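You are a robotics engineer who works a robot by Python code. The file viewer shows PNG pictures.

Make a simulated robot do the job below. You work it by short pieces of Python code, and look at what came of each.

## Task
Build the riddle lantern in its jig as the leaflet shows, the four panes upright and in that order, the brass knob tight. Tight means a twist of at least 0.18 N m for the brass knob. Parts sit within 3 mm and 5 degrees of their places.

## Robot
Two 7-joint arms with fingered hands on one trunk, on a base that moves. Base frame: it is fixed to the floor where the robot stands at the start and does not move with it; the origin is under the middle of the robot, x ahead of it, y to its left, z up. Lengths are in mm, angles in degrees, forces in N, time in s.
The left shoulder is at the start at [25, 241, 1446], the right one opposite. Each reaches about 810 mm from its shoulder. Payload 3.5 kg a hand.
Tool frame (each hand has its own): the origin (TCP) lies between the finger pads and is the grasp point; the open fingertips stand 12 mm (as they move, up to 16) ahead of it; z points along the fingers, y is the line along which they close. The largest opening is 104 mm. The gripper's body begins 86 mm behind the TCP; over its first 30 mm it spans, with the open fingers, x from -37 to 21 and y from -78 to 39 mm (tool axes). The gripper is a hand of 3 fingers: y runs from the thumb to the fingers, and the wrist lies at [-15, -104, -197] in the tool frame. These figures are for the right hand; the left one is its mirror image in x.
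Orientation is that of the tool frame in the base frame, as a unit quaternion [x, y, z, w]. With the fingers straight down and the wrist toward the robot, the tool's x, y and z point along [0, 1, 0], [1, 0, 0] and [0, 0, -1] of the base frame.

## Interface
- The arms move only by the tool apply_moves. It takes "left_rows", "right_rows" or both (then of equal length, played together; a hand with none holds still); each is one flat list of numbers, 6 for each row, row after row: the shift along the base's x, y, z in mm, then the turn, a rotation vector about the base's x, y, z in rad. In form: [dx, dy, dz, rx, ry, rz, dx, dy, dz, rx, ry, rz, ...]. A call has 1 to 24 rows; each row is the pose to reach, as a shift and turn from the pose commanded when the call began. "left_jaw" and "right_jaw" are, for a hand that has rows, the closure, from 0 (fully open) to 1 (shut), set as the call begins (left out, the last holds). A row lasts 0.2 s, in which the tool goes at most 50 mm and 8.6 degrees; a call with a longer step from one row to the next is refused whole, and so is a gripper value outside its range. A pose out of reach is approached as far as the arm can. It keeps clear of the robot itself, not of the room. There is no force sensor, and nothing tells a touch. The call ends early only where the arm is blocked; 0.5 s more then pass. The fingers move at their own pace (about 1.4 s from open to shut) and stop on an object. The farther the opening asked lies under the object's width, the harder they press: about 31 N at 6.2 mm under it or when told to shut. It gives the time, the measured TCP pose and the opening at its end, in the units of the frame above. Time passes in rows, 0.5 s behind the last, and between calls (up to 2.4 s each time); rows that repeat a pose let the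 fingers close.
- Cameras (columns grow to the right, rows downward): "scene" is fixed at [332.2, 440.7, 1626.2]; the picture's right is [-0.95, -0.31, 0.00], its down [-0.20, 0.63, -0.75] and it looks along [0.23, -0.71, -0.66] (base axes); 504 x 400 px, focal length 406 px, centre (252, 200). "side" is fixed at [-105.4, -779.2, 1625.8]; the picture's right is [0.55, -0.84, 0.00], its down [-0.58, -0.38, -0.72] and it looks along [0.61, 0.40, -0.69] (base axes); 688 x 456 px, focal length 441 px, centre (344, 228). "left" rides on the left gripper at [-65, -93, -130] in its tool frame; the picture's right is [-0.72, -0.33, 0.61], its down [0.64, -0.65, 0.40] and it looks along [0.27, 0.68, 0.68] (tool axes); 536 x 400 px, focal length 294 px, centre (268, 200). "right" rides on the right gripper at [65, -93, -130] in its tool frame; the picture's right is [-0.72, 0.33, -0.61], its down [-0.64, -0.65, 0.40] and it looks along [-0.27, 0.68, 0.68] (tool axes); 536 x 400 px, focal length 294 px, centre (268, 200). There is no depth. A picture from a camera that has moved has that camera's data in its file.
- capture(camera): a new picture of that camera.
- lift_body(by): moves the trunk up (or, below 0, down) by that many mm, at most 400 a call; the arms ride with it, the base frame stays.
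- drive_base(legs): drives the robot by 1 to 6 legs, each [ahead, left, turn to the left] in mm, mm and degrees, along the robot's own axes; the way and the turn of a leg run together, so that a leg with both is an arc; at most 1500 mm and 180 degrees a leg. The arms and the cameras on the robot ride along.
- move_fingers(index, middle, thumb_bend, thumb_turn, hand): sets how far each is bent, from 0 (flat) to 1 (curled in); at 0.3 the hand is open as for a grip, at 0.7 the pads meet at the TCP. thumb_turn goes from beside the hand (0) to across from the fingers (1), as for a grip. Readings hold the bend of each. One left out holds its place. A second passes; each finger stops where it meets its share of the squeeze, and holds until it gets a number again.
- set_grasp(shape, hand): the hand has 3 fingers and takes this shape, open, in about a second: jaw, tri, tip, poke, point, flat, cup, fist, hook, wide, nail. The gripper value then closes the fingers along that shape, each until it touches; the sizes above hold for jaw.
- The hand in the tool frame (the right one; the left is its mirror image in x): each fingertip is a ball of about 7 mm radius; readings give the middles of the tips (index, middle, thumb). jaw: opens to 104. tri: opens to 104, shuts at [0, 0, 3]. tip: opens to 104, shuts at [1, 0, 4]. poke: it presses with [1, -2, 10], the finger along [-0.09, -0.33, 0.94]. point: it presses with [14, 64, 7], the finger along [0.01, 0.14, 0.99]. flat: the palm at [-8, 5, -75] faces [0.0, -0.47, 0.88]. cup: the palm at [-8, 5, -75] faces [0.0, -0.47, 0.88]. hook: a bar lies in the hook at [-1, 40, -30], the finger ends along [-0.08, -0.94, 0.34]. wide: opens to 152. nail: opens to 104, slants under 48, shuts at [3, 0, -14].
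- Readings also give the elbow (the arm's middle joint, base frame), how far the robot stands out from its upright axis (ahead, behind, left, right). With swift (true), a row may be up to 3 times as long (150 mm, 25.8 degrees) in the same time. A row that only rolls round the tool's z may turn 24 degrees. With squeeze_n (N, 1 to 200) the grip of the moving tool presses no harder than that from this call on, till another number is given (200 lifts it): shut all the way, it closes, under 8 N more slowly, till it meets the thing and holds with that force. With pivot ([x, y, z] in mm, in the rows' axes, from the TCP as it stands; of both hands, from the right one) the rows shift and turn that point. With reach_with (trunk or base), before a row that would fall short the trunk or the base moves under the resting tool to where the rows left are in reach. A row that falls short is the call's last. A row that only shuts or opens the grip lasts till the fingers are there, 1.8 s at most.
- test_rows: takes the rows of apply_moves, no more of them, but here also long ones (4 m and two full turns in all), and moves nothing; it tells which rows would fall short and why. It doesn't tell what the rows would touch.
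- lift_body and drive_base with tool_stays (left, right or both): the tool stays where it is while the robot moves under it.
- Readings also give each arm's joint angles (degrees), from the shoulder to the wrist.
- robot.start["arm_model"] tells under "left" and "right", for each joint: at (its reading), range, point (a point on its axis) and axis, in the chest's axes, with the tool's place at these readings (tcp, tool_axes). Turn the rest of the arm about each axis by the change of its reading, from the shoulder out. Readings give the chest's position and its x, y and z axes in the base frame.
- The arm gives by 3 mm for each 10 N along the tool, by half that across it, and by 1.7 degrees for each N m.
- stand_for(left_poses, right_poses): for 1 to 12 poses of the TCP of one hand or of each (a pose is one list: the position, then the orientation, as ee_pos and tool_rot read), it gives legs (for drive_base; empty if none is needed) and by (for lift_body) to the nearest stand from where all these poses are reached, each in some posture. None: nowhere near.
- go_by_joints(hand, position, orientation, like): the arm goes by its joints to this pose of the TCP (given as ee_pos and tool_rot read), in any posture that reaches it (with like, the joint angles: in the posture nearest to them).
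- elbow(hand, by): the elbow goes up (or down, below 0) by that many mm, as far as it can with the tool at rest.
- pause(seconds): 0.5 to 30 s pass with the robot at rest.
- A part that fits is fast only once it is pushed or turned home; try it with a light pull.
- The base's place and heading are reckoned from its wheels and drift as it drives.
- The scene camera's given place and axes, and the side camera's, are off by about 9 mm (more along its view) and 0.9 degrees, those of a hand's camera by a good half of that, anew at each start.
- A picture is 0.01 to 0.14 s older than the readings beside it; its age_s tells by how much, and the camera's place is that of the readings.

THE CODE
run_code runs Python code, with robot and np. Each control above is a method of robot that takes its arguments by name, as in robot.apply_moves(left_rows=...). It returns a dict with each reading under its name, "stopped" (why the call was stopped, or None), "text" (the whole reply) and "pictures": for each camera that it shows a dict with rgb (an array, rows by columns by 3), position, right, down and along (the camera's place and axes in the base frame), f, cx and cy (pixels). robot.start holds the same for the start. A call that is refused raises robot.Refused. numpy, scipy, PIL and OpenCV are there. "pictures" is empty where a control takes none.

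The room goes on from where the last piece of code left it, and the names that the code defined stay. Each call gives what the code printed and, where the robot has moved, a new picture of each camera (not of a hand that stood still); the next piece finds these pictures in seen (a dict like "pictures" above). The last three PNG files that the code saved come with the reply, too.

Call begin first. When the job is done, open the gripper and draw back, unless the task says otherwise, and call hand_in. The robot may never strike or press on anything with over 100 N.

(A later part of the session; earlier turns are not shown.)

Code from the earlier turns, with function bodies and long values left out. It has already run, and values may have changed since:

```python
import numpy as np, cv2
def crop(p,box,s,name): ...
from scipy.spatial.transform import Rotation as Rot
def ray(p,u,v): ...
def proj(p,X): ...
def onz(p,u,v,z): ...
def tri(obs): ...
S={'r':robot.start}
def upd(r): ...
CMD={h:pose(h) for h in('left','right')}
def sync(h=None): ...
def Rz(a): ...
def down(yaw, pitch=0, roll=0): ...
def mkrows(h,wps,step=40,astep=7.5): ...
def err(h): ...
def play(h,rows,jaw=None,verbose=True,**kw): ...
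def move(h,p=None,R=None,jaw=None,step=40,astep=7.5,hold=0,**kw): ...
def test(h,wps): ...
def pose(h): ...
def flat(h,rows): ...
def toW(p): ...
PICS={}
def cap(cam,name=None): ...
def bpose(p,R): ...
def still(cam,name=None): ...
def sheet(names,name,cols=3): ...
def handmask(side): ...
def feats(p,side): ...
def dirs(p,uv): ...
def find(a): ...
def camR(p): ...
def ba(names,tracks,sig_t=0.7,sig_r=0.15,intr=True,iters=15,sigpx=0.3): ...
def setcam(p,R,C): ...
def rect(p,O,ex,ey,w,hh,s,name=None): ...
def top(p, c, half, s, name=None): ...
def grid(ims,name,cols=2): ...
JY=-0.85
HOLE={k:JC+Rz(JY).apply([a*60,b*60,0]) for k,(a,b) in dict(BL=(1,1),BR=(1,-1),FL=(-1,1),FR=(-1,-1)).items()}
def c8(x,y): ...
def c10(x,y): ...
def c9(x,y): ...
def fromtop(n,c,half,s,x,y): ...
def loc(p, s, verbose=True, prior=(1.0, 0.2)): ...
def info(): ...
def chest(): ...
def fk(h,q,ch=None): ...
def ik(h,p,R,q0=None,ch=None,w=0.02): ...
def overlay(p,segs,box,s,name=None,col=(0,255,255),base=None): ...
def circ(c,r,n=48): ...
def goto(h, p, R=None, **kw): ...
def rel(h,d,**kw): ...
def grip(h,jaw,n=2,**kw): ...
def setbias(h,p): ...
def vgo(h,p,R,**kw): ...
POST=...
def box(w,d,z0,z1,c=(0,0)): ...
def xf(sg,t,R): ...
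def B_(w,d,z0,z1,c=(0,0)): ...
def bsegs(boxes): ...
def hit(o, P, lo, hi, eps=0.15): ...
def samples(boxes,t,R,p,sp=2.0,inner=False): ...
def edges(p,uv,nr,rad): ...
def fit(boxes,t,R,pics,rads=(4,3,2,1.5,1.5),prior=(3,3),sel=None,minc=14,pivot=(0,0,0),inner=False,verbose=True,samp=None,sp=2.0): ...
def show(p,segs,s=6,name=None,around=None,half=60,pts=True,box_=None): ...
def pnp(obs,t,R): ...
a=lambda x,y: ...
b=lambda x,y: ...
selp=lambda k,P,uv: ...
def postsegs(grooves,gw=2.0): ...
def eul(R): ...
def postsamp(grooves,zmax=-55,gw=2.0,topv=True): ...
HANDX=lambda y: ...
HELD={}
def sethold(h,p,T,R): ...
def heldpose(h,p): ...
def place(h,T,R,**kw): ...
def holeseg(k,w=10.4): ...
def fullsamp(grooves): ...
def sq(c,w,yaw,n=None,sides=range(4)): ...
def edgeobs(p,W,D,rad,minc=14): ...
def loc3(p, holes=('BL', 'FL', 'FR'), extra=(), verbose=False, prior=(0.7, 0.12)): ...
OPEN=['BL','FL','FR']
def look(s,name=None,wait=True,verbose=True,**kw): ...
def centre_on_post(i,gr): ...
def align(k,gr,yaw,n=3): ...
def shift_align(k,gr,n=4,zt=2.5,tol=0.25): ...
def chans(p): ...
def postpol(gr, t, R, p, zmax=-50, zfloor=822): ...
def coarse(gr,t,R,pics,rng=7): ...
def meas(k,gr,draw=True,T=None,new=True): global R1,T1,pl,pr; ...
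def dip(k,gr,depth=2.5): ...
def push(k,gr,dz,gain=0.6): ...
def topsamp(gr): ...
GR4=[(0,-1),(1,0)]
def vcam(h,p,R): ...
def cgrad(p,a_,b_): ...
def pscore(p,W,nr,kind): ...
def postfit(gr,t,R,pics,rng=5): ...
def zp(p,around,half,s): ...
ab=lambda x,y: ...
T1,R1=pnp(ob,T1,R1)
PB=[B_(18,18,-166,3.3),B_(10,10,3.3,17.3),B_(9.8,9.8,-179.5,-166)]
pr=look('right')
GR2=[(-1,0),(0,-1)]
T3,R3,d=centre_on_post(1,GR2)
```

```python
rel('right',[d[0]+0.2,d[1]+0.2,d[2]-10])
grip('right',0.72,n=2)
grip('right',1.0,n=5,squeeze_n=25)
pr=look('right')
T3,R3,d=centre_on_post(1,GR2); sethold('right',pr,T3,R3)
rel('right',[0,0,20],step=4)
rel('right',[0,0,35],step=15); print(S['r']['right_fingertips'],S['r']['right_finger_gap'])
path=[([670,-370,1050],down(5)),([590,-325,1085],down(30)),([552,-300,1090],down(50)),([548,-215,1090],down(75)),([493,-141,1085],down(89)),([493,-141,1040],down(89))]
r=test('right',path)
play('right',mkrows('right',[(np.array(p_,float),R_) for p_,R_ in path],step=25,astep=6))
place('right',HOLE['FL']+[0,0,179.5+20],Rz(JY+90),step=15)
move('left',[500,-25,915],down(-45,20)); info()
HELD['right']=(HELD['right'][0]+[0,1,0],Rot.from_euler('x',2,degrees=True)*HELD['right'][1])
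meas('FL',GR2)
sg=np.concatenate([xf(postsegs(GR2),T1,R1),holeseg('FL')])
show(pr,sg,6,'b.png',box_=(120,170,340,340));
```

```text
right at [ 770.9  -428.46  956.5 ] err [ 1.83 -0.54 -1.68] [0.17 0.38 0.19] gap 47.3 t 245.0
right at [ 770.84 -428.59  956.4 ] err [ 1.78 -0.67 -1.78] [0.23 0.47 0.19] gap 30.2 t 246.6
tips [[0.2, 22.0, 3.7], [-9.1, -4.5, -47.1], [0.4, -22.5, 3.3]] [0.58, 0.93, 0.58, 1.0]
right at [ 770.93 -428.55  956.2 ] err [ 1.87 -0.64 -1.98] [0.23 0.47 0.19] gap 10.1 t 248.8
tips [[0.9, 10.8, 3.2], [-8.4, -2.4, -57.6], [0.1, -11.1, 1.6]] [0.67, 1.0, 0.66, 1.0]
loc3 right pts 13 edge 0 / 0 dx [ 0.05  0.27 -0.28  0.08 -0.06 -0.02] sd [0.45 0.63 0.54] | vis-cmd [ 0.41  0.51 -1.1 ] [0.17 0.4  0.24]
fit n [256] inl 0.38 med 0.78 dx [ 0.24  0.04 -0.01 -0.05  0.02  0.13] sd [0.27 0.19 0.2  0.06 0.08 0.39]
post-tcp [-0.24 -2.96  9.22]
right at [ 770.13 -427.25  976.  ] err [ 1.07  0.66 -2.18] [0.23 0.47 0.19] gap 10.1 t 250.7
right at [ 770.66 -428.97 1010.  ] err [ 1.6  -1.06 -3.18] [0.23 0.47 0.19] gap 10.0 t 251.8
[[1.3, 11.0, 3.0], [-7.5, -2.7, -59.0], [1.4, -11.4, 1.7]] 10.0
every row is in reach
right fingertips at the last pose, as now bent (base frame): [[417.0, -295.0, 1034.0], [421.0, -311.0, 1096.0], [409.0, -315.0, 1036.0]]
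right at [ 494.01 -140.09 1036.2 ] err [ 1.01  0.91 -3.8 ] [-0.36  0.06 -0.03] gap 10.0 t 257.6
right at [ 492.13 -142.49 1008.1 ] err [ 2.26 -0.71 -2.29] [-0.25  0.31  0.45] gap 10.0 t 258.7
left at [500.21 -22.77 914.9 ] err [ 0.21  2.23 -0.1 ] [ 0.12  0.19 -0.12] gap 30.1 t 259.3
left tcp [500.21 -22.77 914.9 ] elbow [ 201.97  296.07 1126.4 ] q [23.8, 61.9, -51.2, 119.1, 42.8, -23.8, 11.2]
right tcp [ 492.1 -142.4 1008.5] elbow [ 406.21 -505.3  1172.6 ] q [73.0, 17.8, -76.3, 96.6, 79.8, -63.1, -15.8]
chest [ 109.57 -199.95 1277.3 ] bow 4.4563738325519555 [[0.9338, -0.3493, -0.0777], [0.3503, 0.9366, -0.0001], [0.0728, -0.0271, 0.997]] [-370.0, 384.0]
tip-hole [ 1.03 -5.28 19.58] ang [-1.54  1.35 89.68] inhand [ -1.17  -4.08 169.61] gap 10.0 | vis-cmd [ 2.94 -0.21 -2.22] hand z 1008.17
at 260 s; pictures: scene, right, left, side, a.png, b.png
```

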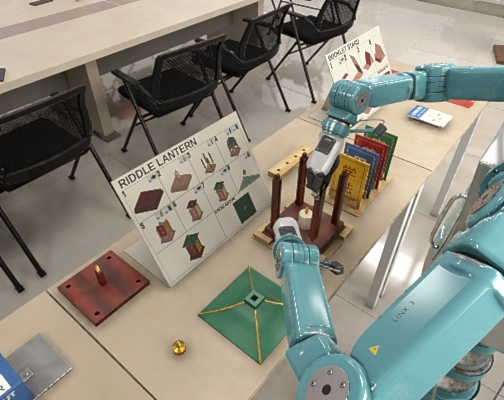

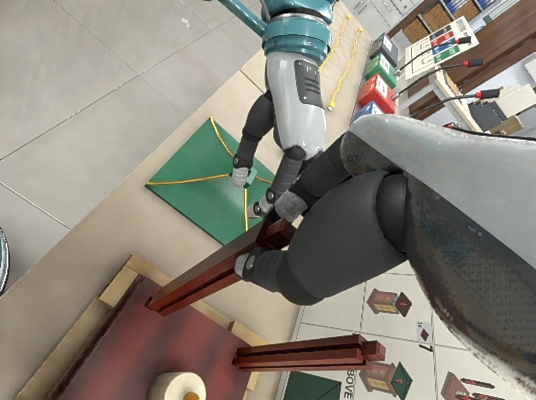

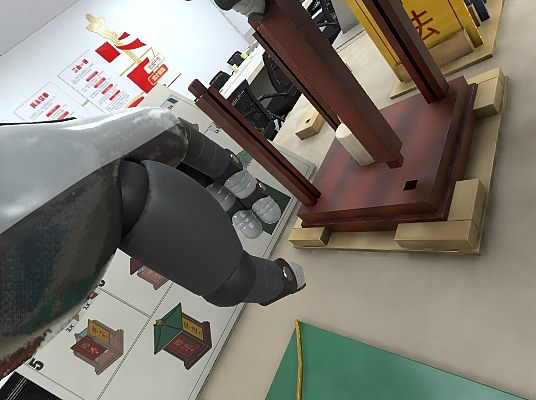

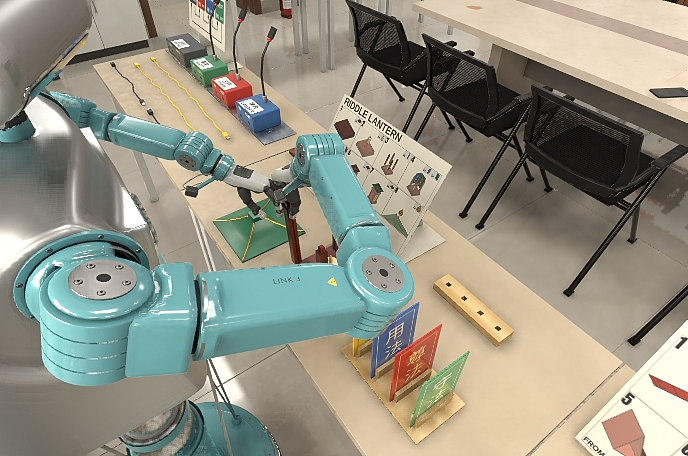

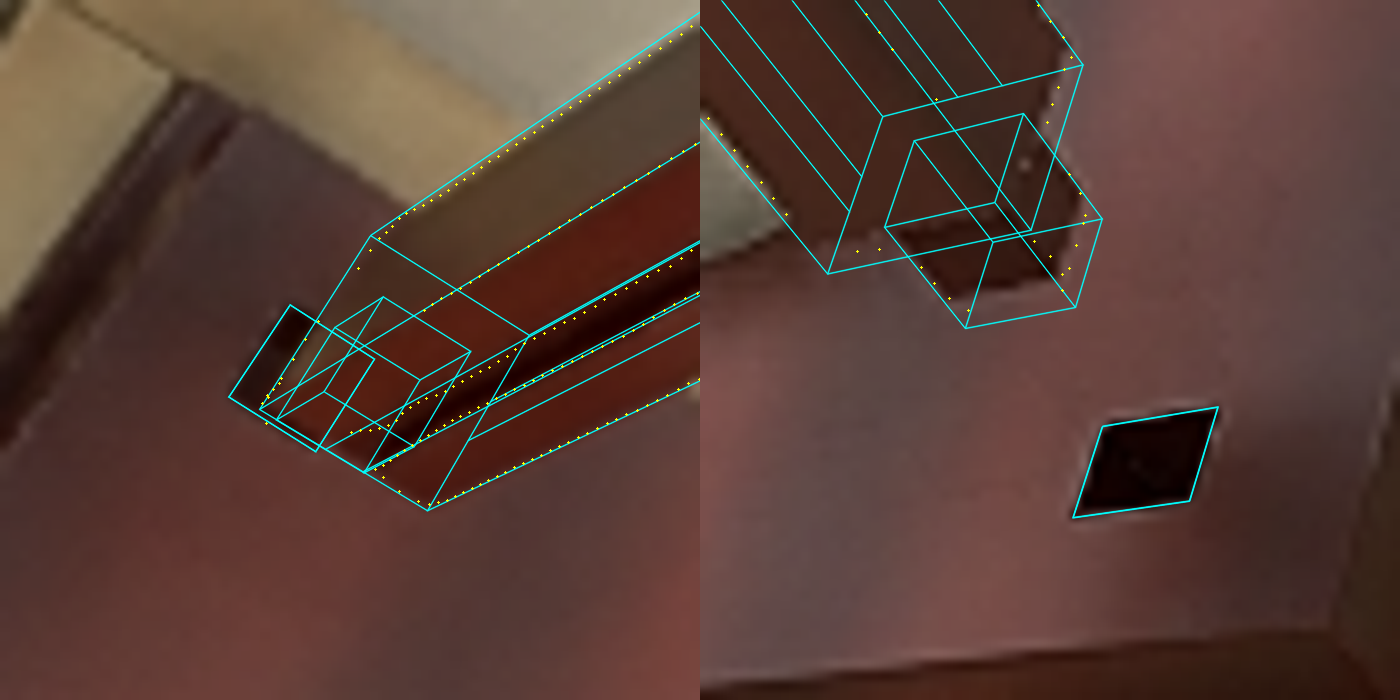

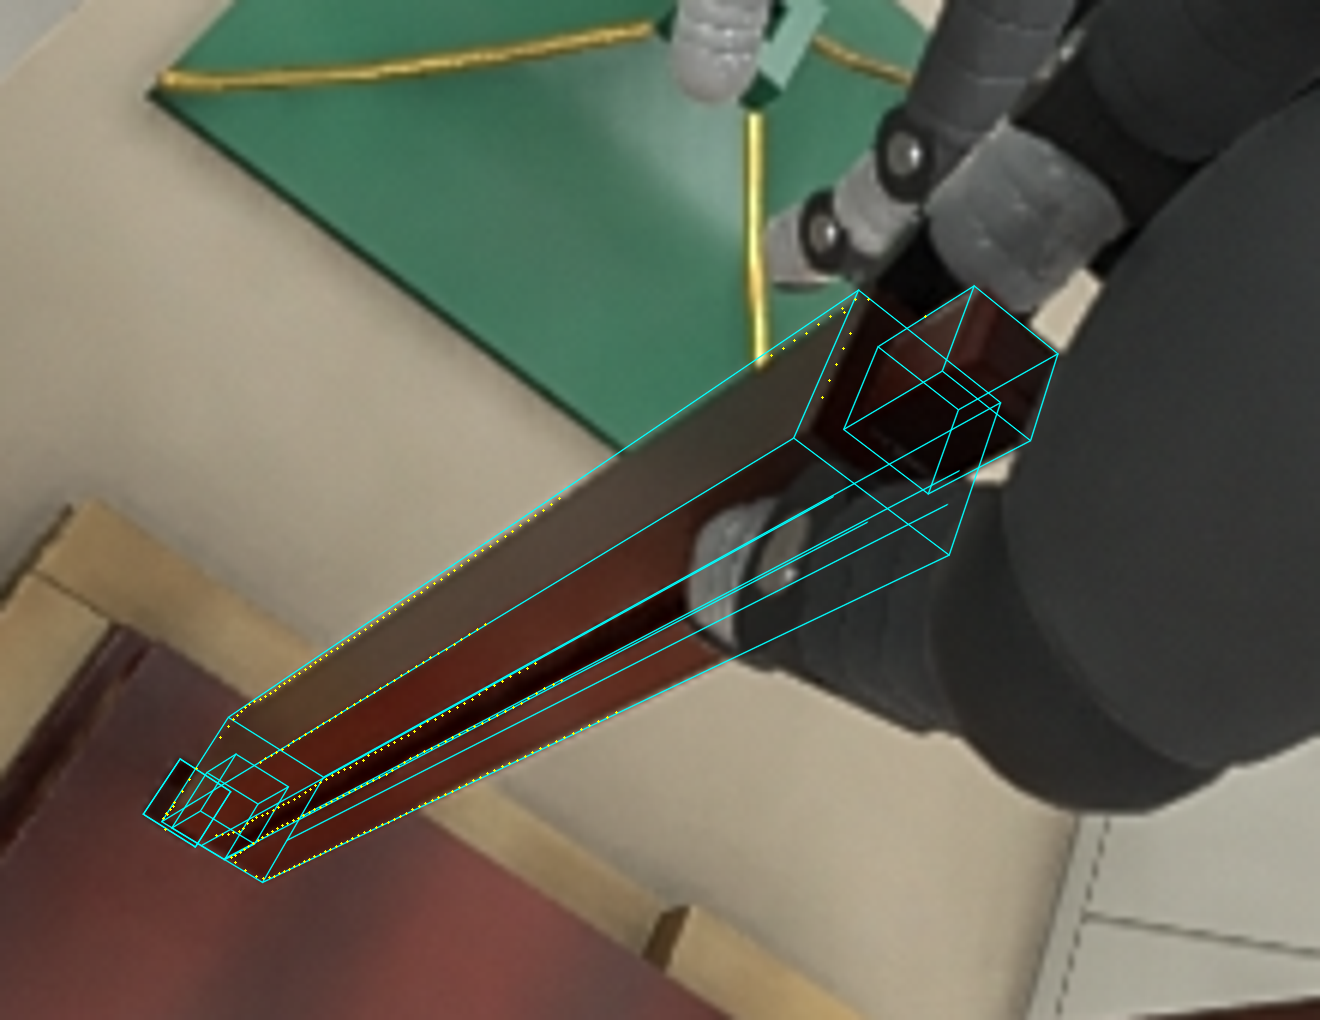

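```python
meas('FL',GR2,new=False,T=(T1+[0,0,3],R1));meas('FL',GR2,new=False,T=(T1,R1))
sethold('right',pr,T1,R1)
place('right',HOLE['FL']+[0,0,179.5+6],Rz(JY+90),step=6,astep=1.5,verbose=False)
meas('FL',GR2)
sg=np.concatenate([xf(postsegs(GR2),T1,R1),holeseg('FL')])
show(pr,sg,6,'b.png',box_=(120,170,340,340));
```

```text
tip-hole [ 1.04 -5.43 22.56] ang [-1.58  1.47 89.42] inhand [ -1.19  -4.25 166.63] gap 10.0 | vis-cmd [ 2.94 -0.21 -2.22] hand z 1008.17
tip-hole [ 1.19 -5.44 22.16] ang [-1.59  1.21 87.97] inhand [ -1.33  -4.25 167.03] gap 10.0 | vis-cmd [ 2.94 -0.21 -2.22] hand z 1008.17
tip-hole [ 1.19 -1.79  6.07] ang [-0.26  0.64 89.33] inhand [ -1.64  -4.89 167.19] gap 10.0 | vis-cmd [ 3.2  -0.08 -1.98] hand z 992.30
at 261 s; pictures: scene, right, side, a.png, b.png
```

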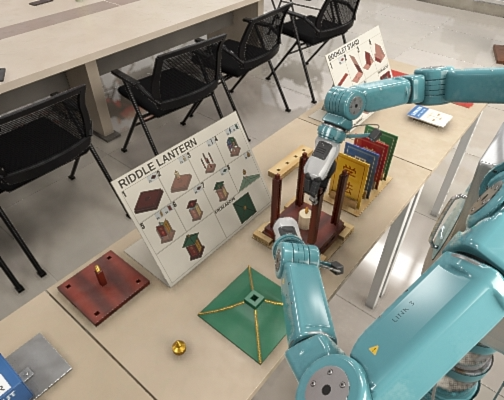

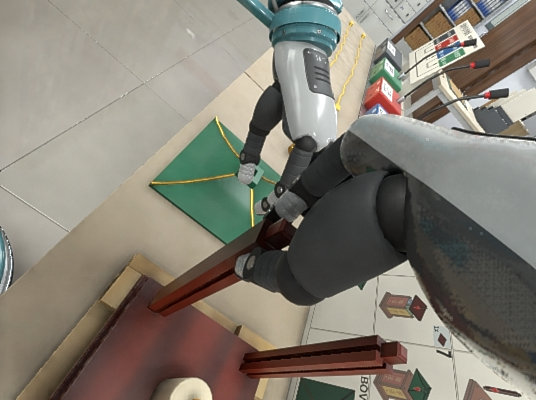

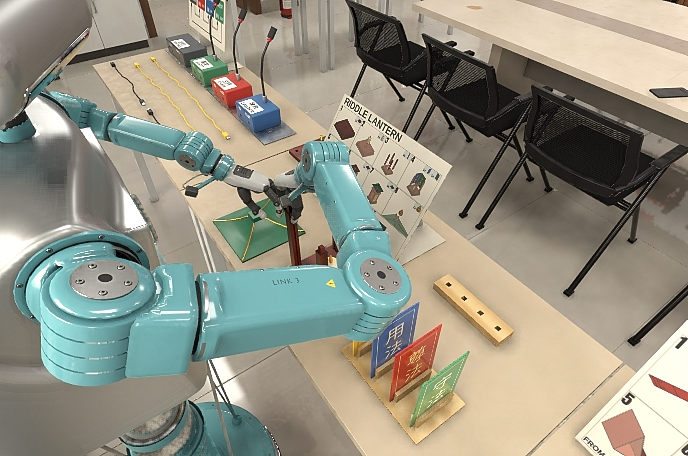

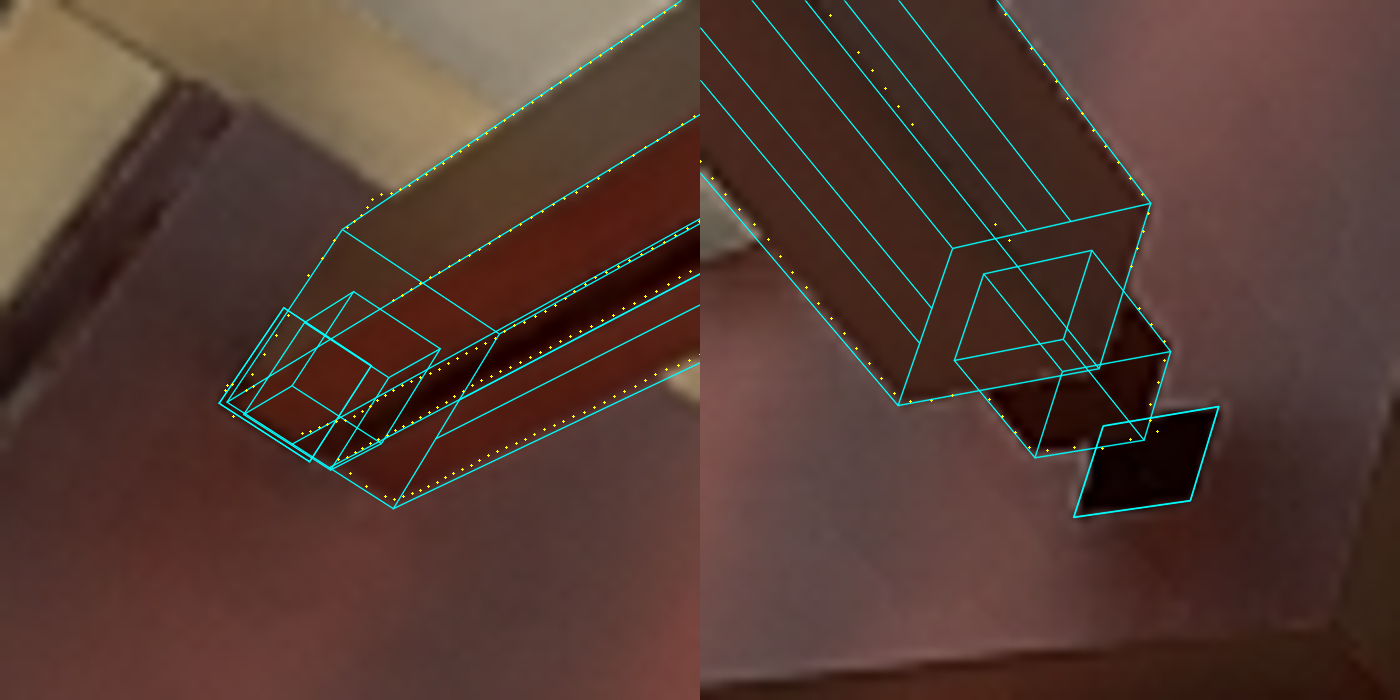

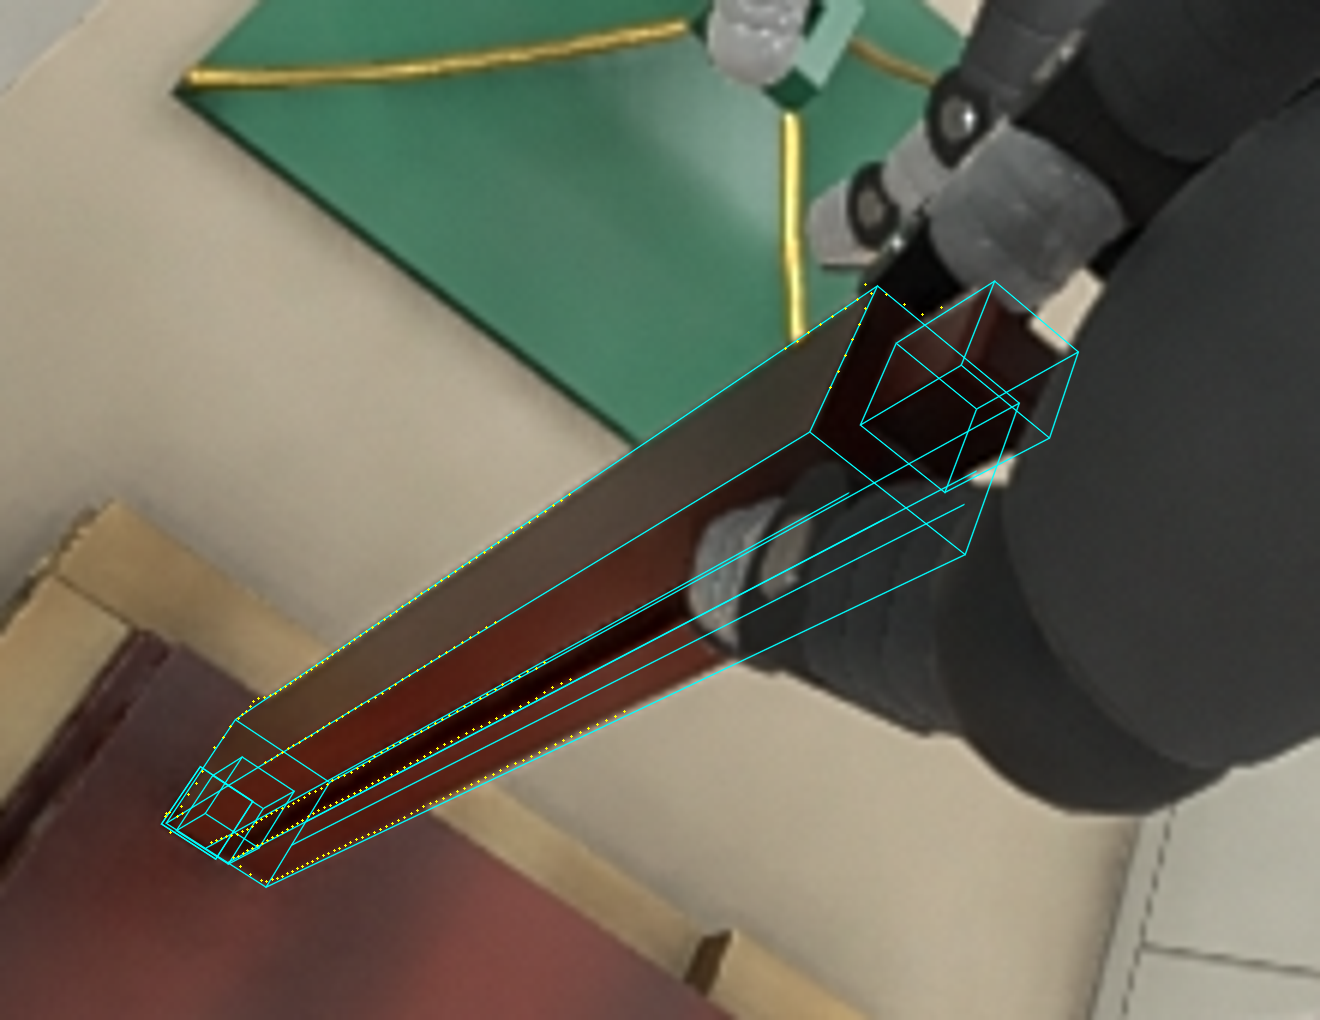

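```python
d=shift_align('FL',GR2,n=2,zt=3.5,tol=0.8)
d=dip('FL',GR2)
if d[2]<-1.3 and np.linalg.norm(d[:2])<0.9:
    for dz in(3,4,3,2,2,2,1.5):
        push('FL',GR2,dz)
        if (pr['vt'][0]-CMD['right'][0])[2]>2.2: break
```

```text
tip-hole [-0.29  0.08  3.12] ang [-0.29  0.73 89.31] inhand [ -1.66  -4.95 167.24] gap 10.0 | vis-cmd [ 2.81  0.14 -2.31] hand z 989.40
tip-hole [-0.03  0.02 -1.8 ] ang [-0.2   0.49 89.66] inhand [ -1.87  -4.02 167.74] gap 10.0 | vis-cmd [ 2.84 -0.91 -1.12] hand z 984.97
tip-hole [-0.22  0.32 -5.64] ang [-0.17  0.55 89.47] inhand [ -1.72  -3.97 167.31] gap 10.0 | vis-cmd [ 2.13  0.11 -2.38] hand z 980.71
tip-hole [ 0.06 -0.27 -9.42] ang [ 0.07 -0.05 91.46] inhand [ -0.14  -3.07 166.61] gap 10.0 | vis-cmd [ 3.55 -0.03 -2.91] hand z 976.18
tip-hole [  0.3   -0.32 -12.75] ang [-0.11 -0.47 88.83] inhand [ -0.89  -2.67 166.8 ] gap 10.0 | vis-cmd [ 3.17 -0.7  -3.03] hand z 973.05
tip-hole [  0.31  -0.38 -12.73] ang [ 0.02  0.19 89.07] inhand [ -0.71  -4.07 166.66] gap 10.0 | vis-cmd [ 3.53 -0.14 -1.14] hand z 972.94
tip-hole [  0.29  -0.39 -12.81] ang [ 0.06  0.49 89.23] inhand [ -0.54  -4.82 166.58] gap 10.1 | vis-cmd [3.78 0.46 0.7 ] hand z 972.78
tip-hole [ -0.07   0.25 -12.97] ang [-0.04  0.22 89.6 ] inhand [ -1.18  -3.83 167.08] gap 10.1 | vis-cmd [2.91 0.07 3.04] hand z 973.13
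at 272 s; pictures: scene, right, side, a.png
```

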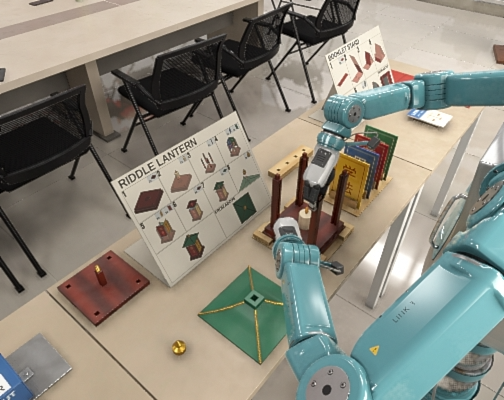

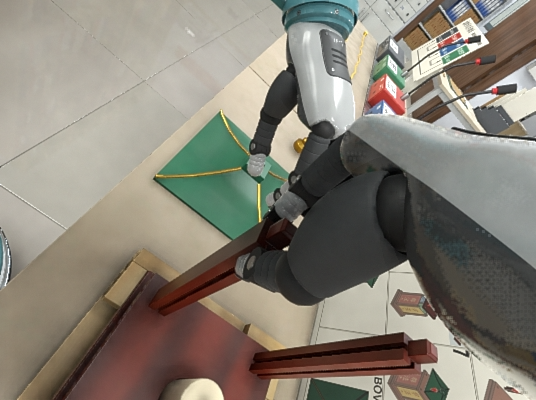

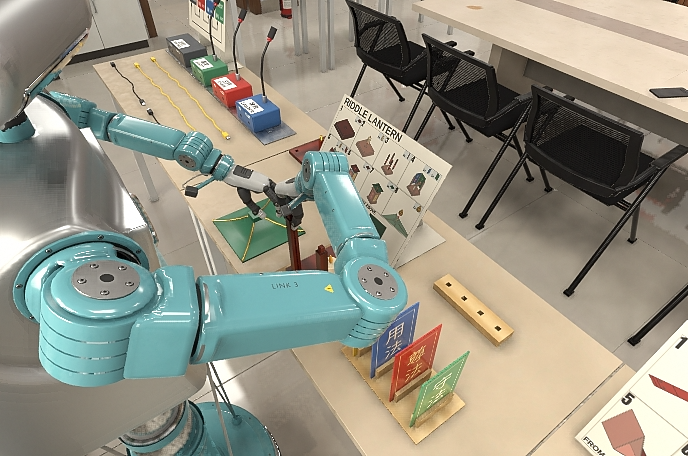

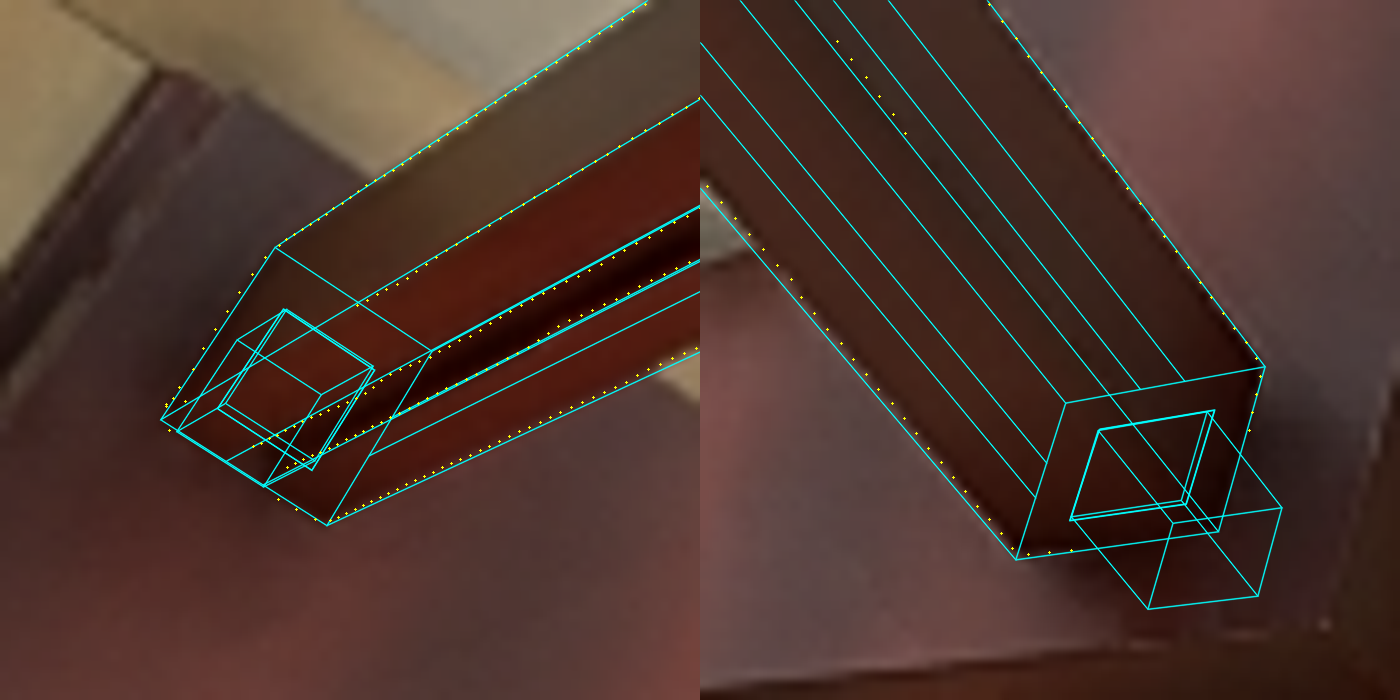

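```python
rel('right',[0,0,5],step=2,verbose=False)
grip('right',0.55,n=3)
rel('right',[0,0,80],step=15)
OPEN[:]=[]
move('left',[480,20,1040],down(-30,10))
V=[]
move('right',[560,-300,1090],down(30,0),step=30); V.append(look('right','Rs1'))
move('right',[600,-290,1090],down(15,-10),step=30); V.append(look('right','Rs2'))
move('right',[530,-370,1060],down(40,10),step=30); V.append(look('right','Rs3'))
move('right',[520,-470,1090],down(30,0),step=30)
move('left',[520,-40,1050],down(-35,10)); V.append(look('left','Ls1'))
move('left',[590,-90,1080],down(-25,-5)); V.append(look('left','Ls2'))
move('left',[480,-110,1060],down(-15,10)); V.append(look('left','Ls3'))
sheet(['Rs1','Rs2','Rs3','Ls1','Ls2','Ls3'],'a.png')
```

```text
right at [ 494.53 -141.18  971.5 ] err [ 2.07 -1.25 -3.59] [-0.34  0.11  0.43] gap 47.9 t 274.4
tips [[-0.5, 31.3, 3.8], [-9.7, -5.0, -47.0], [-0.2, -32.1, 3.3]] [0.52, 0.93, 0.51, 1.0]
right at [ 494.01 -140.09 1053.9 ] err [ 1.56 -0.16 -1.19] [-0.3  -0.11  0.31] gap 47.9 t 276.1
left at [ 479.38   22.62 1039.6 ] err [-0.62  2.62 -0.4 ] [-0.12 -0.2  -0.29] gap 30.1 t 277.4
right at [ 560.51 -301.11 1087.3 ] err [ 0.51 -1.11 -2.7 ] [0.   0.   0.38] gap 47.9 t 279.5
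loc3 right pts 234 edge 60 / 76 dx [-0.05 -0.23  0.48  0.07 -0.   -0.08] sd [0.12 0.16 0.14] | vis-cmd [ 1.97 -1.17 -2.1 ] [-0.12 -0.05  0.36]
right at [ 601.06 -291.36 1088.3 ] err [ 1.06 -1.36 -1.7 ] [0.08 0.45 0.33] gap 47.9 t 281.2
loc3 right pts 210 edge 64 / 74 dx [ 0.04 -0.24  1.14 -0.08  0.08  0.06] sd [0.13 0.18 0.14] | vis-cmd [ 1.54 -1.26 -1.67] [-0.08  0.41  0.43]
right at [ 533.59 -370.44 1058.9 ] err [ 3.59 -0.44 -1.1 ] [-0.26  0.07  0.33] gap 47.9 t 283.1
loc3 right pts 208 edge 61 / 70 dx [-0.17 -0.72  0.16 -0.01 -0.01 -0.03] sd [0.16 0.18 0.17] | vis-cmd [ 2.08 -0.91 -0.87] [-0.24  0.02  0.19]
right at [ 521.14 -471.52 1087.9 ] err [ 1.14 -1.52 -2.1 ] [-0.07  0.15  0.13] gap 47.9 t 284.9
left at [ 517.07  -38.26 1047.1 ] err [-2.93  1.74 -2.9 ] [0.29 0.22 0.1 ] gap 30.1 t 285.7
loc3 left pts 108 edge 68 / 79 dx [ 0.32  0.61 -0.06 -0.04  0.03  0.11] sd [0.15 0.24 0.15] | vis-cmd [-1.46  1.06 -2.09] [0.11 0.16 0.04]
left at [ 586.9  -88.9 1078. ] err [-3.1  1.1 -2. ] [0.03 0.41 0.01] gap 30.1 t 287.3
loc3 left pts 159 edge 64 / 74 dx [ 1.7  -0.31 -0.09 -0.01 -0.04  0.03] sd [0.1  0.19 0.11] | vis-cmd [-1.79  0.86 -3.19] [0.   0.21 0.03]
left at [ 480.52 -110.11 1056.5 ] err [ 0.52 -0.11 -3.5 ] [-0.1   0.18 -0.4 ] gap 30.1 t 288.9
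loc3 left pts 125 edge 64 / 73 dx [-1.06  0.23 -1.16 -0.04 -0.08  0.03] sd [0.16 0.18 0.15] | vis-cmd [ 0.33 -0.4  -3.87] [-0.16  0.22 -0.38]
at 289 s; pictures: scene, right, left, side, a.png
```

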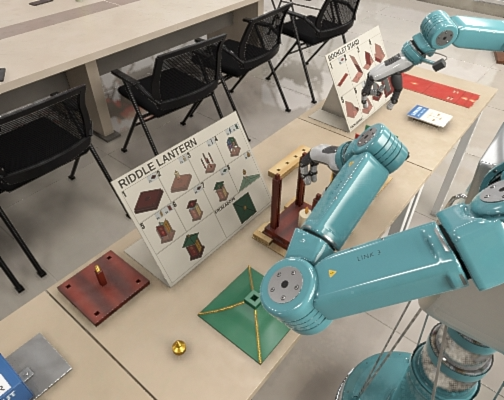

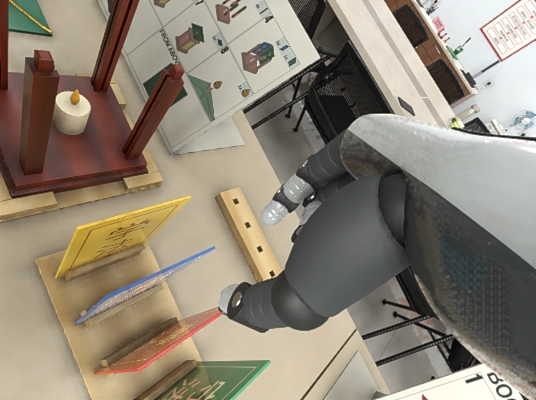

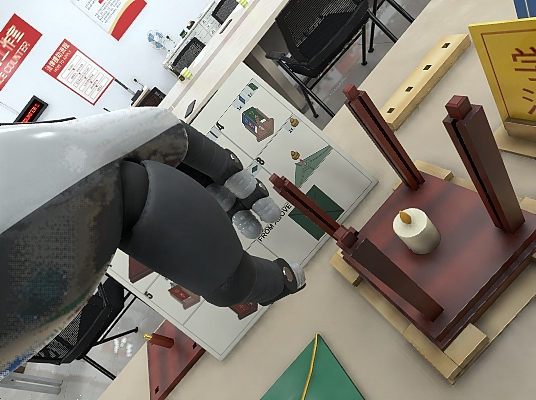

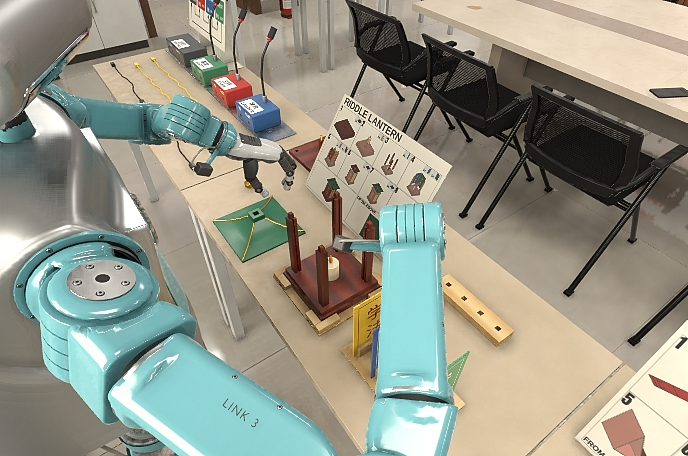

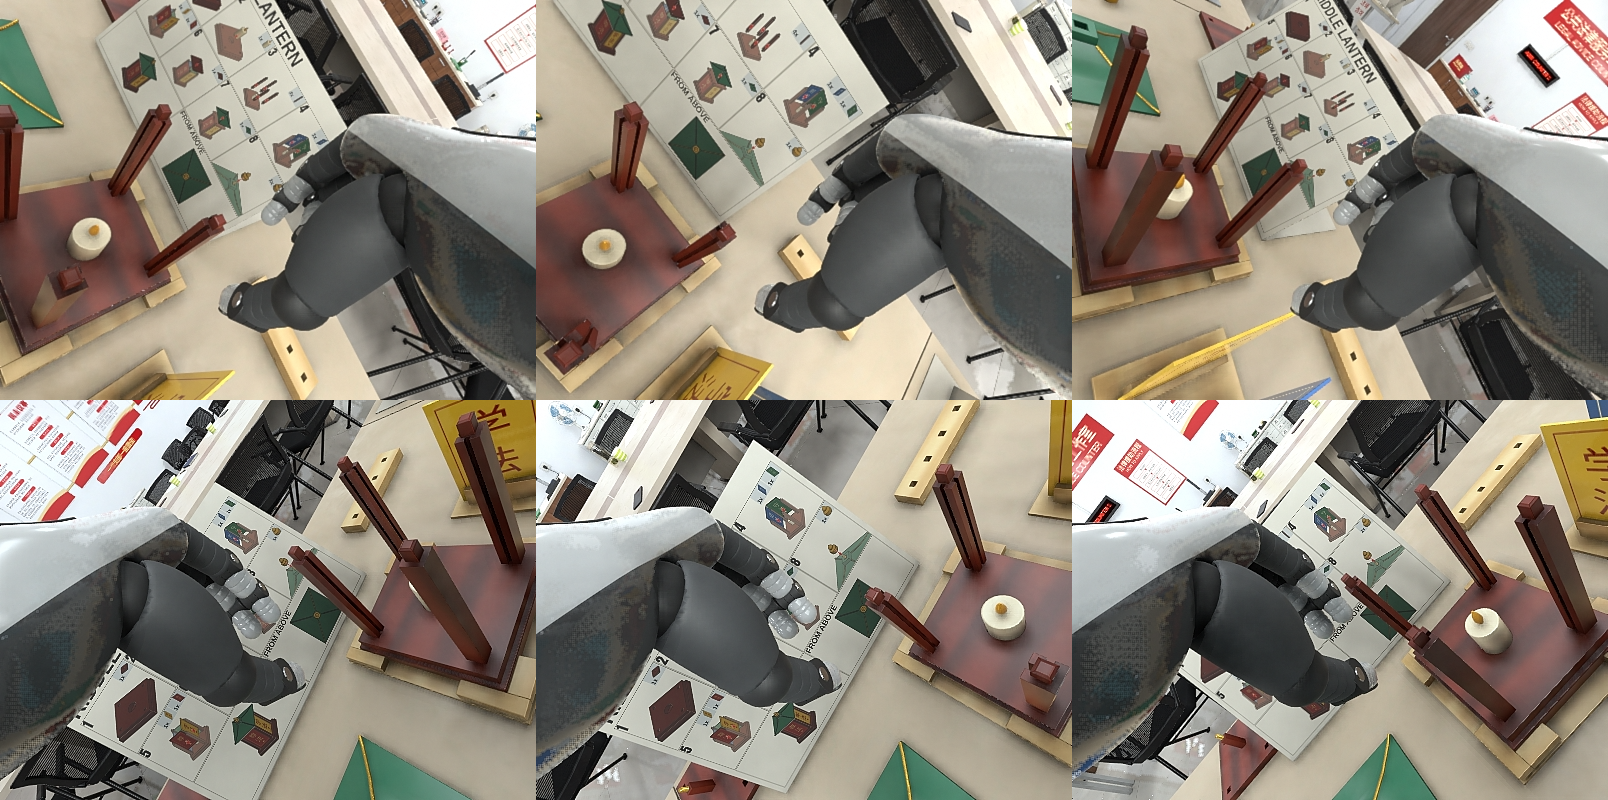

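```python
GRW={'BR':[(-1,0),(0,1)],'BL':[(-1,0),(0,-1)],'FR':[(1,0),(0,1)],'FL':[(1,0),(0,-1)]}
for p in V: p['mask']=handmask(p['side'])
def tsamp(gr):
    s0=postsamp(gr,zmax=2,topv=False,gw=1.85)
    def s(t,R,p):
        P,D=s0(t,R,p); k=P[:,2]>-150
        P2,D2=samples(PB,t,R,p,inner=True,sp=1.0); k2=(P2[:,2]>2)&(P2[:,2]<15.5)
        return np.r_[P[k],P2[k2]],np.r_[D[k],D2[k2]]
    return s
PT={};ims=[]
for k in GRW:
    T,R=fit(PB,HOLE[k]+[0,0,166.3],Rz(JY),V,rads=(2,1.5,1.5,1.2,1.2),samp=tsamp(GRW[k]),minc=8);PT[k]=(T,R);print(k,T-HOLE[k],eul(R))
    ims+=[top(p,T+[0,0,3.3],16,8) for p in V]
grid(ims,'a.png',6)
pp=PICS['Rc_0'];crop(pp,(0,40,290,320),4.5,'b.png')
```

```text
fit n [440, 424, 433, 530, 567, 600] inl 0.86 med 0.18 dx [-0.77  0.14  0.43  0.04 -0.05 -1.45] sd [0.04 0.03 0.08 0.02 0.03 0.15]
BR [ -0.77   0.14 166.73] [ 0.05 -0.05 -2.3 ]
fit n [553, 534, 569, 444, 434, 323] inl 0.91 med 0.17 dx [-0.71  0.17  0.43  0.05  0.01 -1.98] sd [0.04 0.03 0.08 0.02 0.03 0.15]
BL [ -0.71   0.17 166.73] [ 0.05  0.01 -2.83]
fit n [171, 423, 203, 433, 418] inl 0.77 med 0.25 dx [-0.65  0.08  0.65  0.14  0.08  0.98] sd [0.03 0.03 0.07 0.02 0.02 0.13]
FR [ -0.65   0.08 166.95] [0.13 0.08 0.13]
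fit n [249, 439, 206, 287, 206] inl 0.71 med 0.22 dx [-0.6  -0.07  0.95  0.06  0.02  2.04] sd [0.03 0.04 0.08 0.03 0.02 0.14]
FL [ -0.6   -0.07 167.25] [0.06 0.02 1.19]
at 289 s; pictures: a.png, b.png
```

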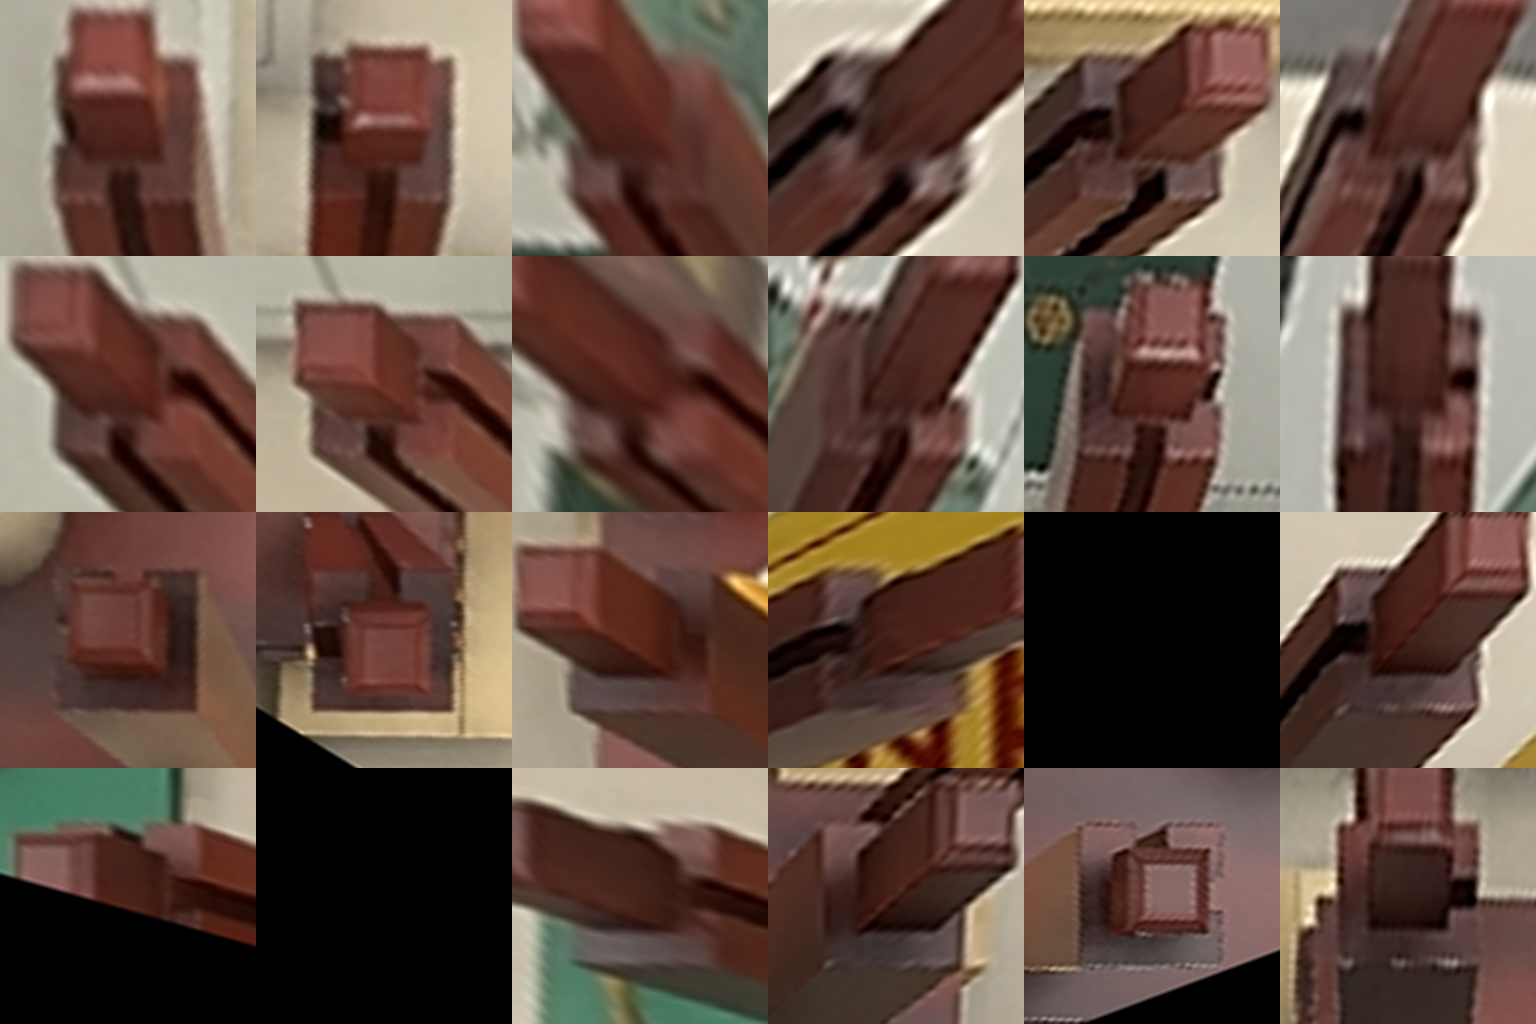

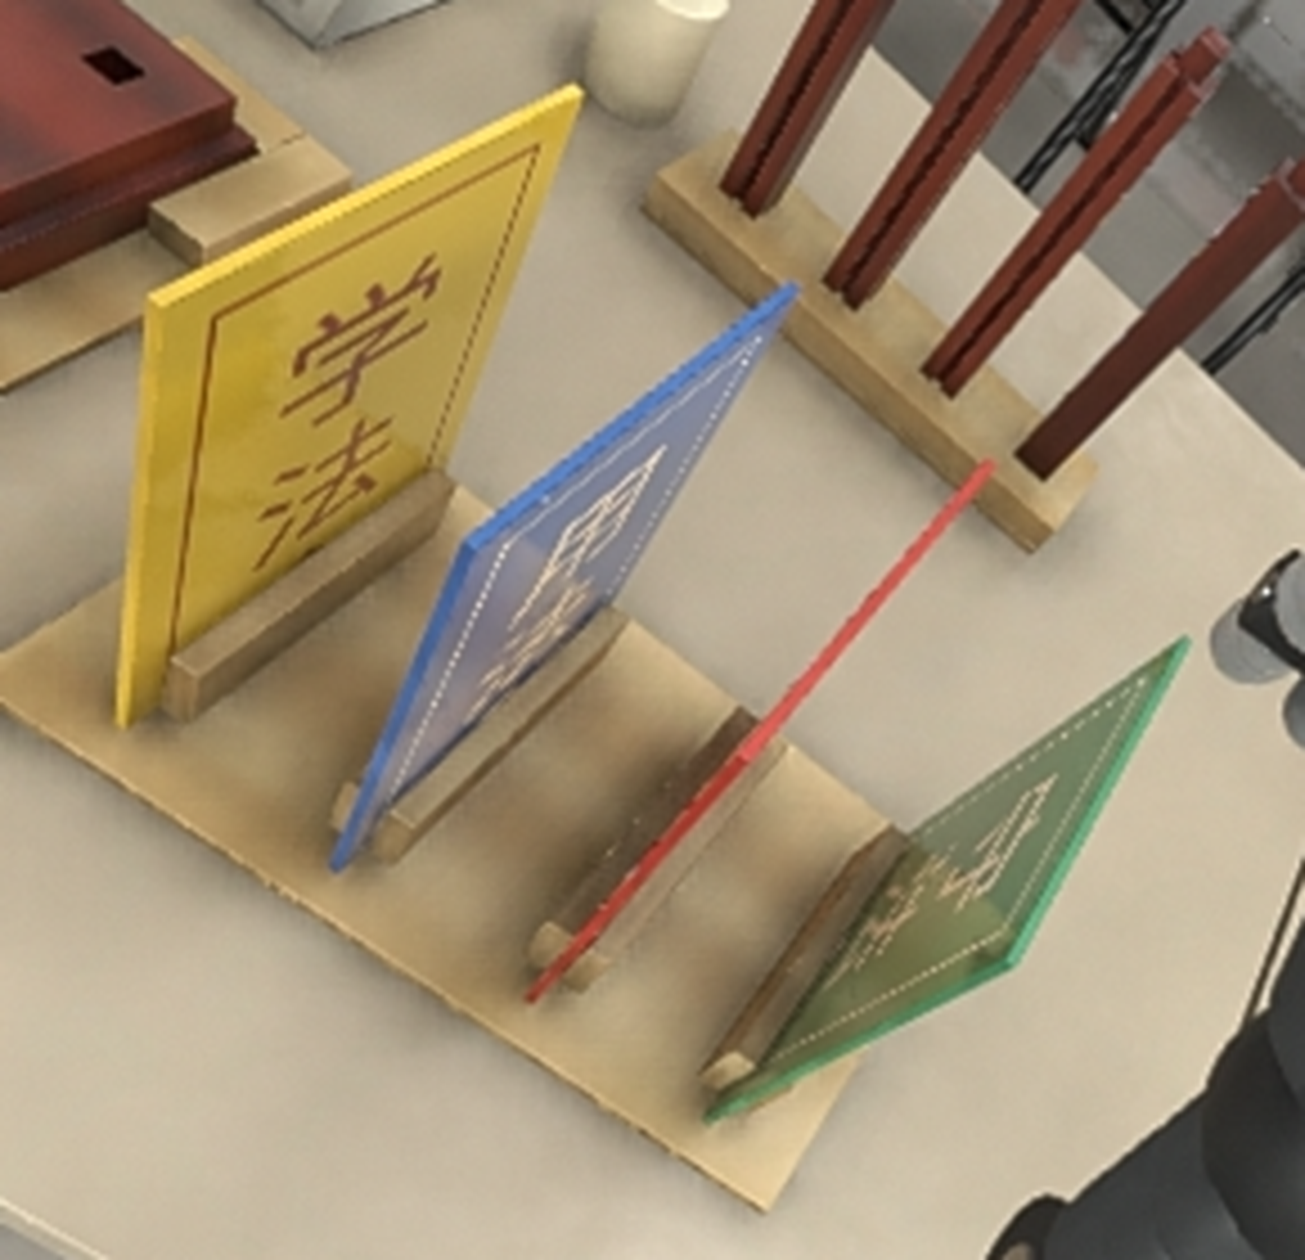

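```python
c0=lambda x,y:(PICS['Rc_0'],x/4.5,40+y/4.5)
print(tri([c0(155,300),(PICS['Rc_1'],106.5,162.5)]),tri([c0(578,92),(PICS['Rc_1'],166,124)]),tri([c0(122,725),(PICS['Rc_1'],78,239)]))
print(tri([c0(1012,962),(PICS['Rc_1'],254,296)]),tri([c0(1184,642),(PICS['Rc_1'],282,225.5)]))
for nm,pts in dict(y=[(155,300),(578,92)],b=[(468,545),(795,290)],r=[(743,758),(988,467)],g=[(1012,962),(1184,642)]).items():
    print(nm,[onz(*c0(*q),953) for q in pts])
rp=look('right','Rr1',wait=False); crop(rp,(20,170,300,400),4.5,'a.png')
```

```text
(array([ 496.99, -377.15,  935.91]), [array([ 7.9, -6.7]), array([-6.2,  6. ])]) (array([ 585.46, -388.79,  951.7 ]), [array([-0.2,  0.1]), array([ 0.2, -0.1])]) (array([ 474.28, -394.66,  798.55]), [array([ 2. , -1.5]), array([-1.6,  1.4])])
(array([ 466.48, -570.08,  967.72]), [array([ 1. , -0.6]), array([-0.8,  0.6])]) (array([ 571.68, -572.72,  961.82]), [array([ 0.5, -0.2]), array([-0.5,  0.2])])
y [array([ 476.85, -387.24,  953.  ]), array([ 584.32, -389.44,  953.  ])]
b [array([ 475.53, -447.49,  953.  ]), array([ 582.76, -449.82,  953.  ])]
r [array([ 474.6 , -507.68,  953.  ]), array([ 580.98, -509.26,  953.  ])]
g [array([ 474.37, -574.52,  953.  ]), array([ 580.34, -575.28,  953.  ])]
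loc3 right pts 150 edge 54 / 61 dx [ 0.57  0.9  -1.22 -0.07 -0.04  0.04] sd [0.16 0.24 0.23] | vis-cmd [ 2.17  0.7  -2.33] [-0.4   0.23  0.31]
at 289 s; pictures: a.png
```

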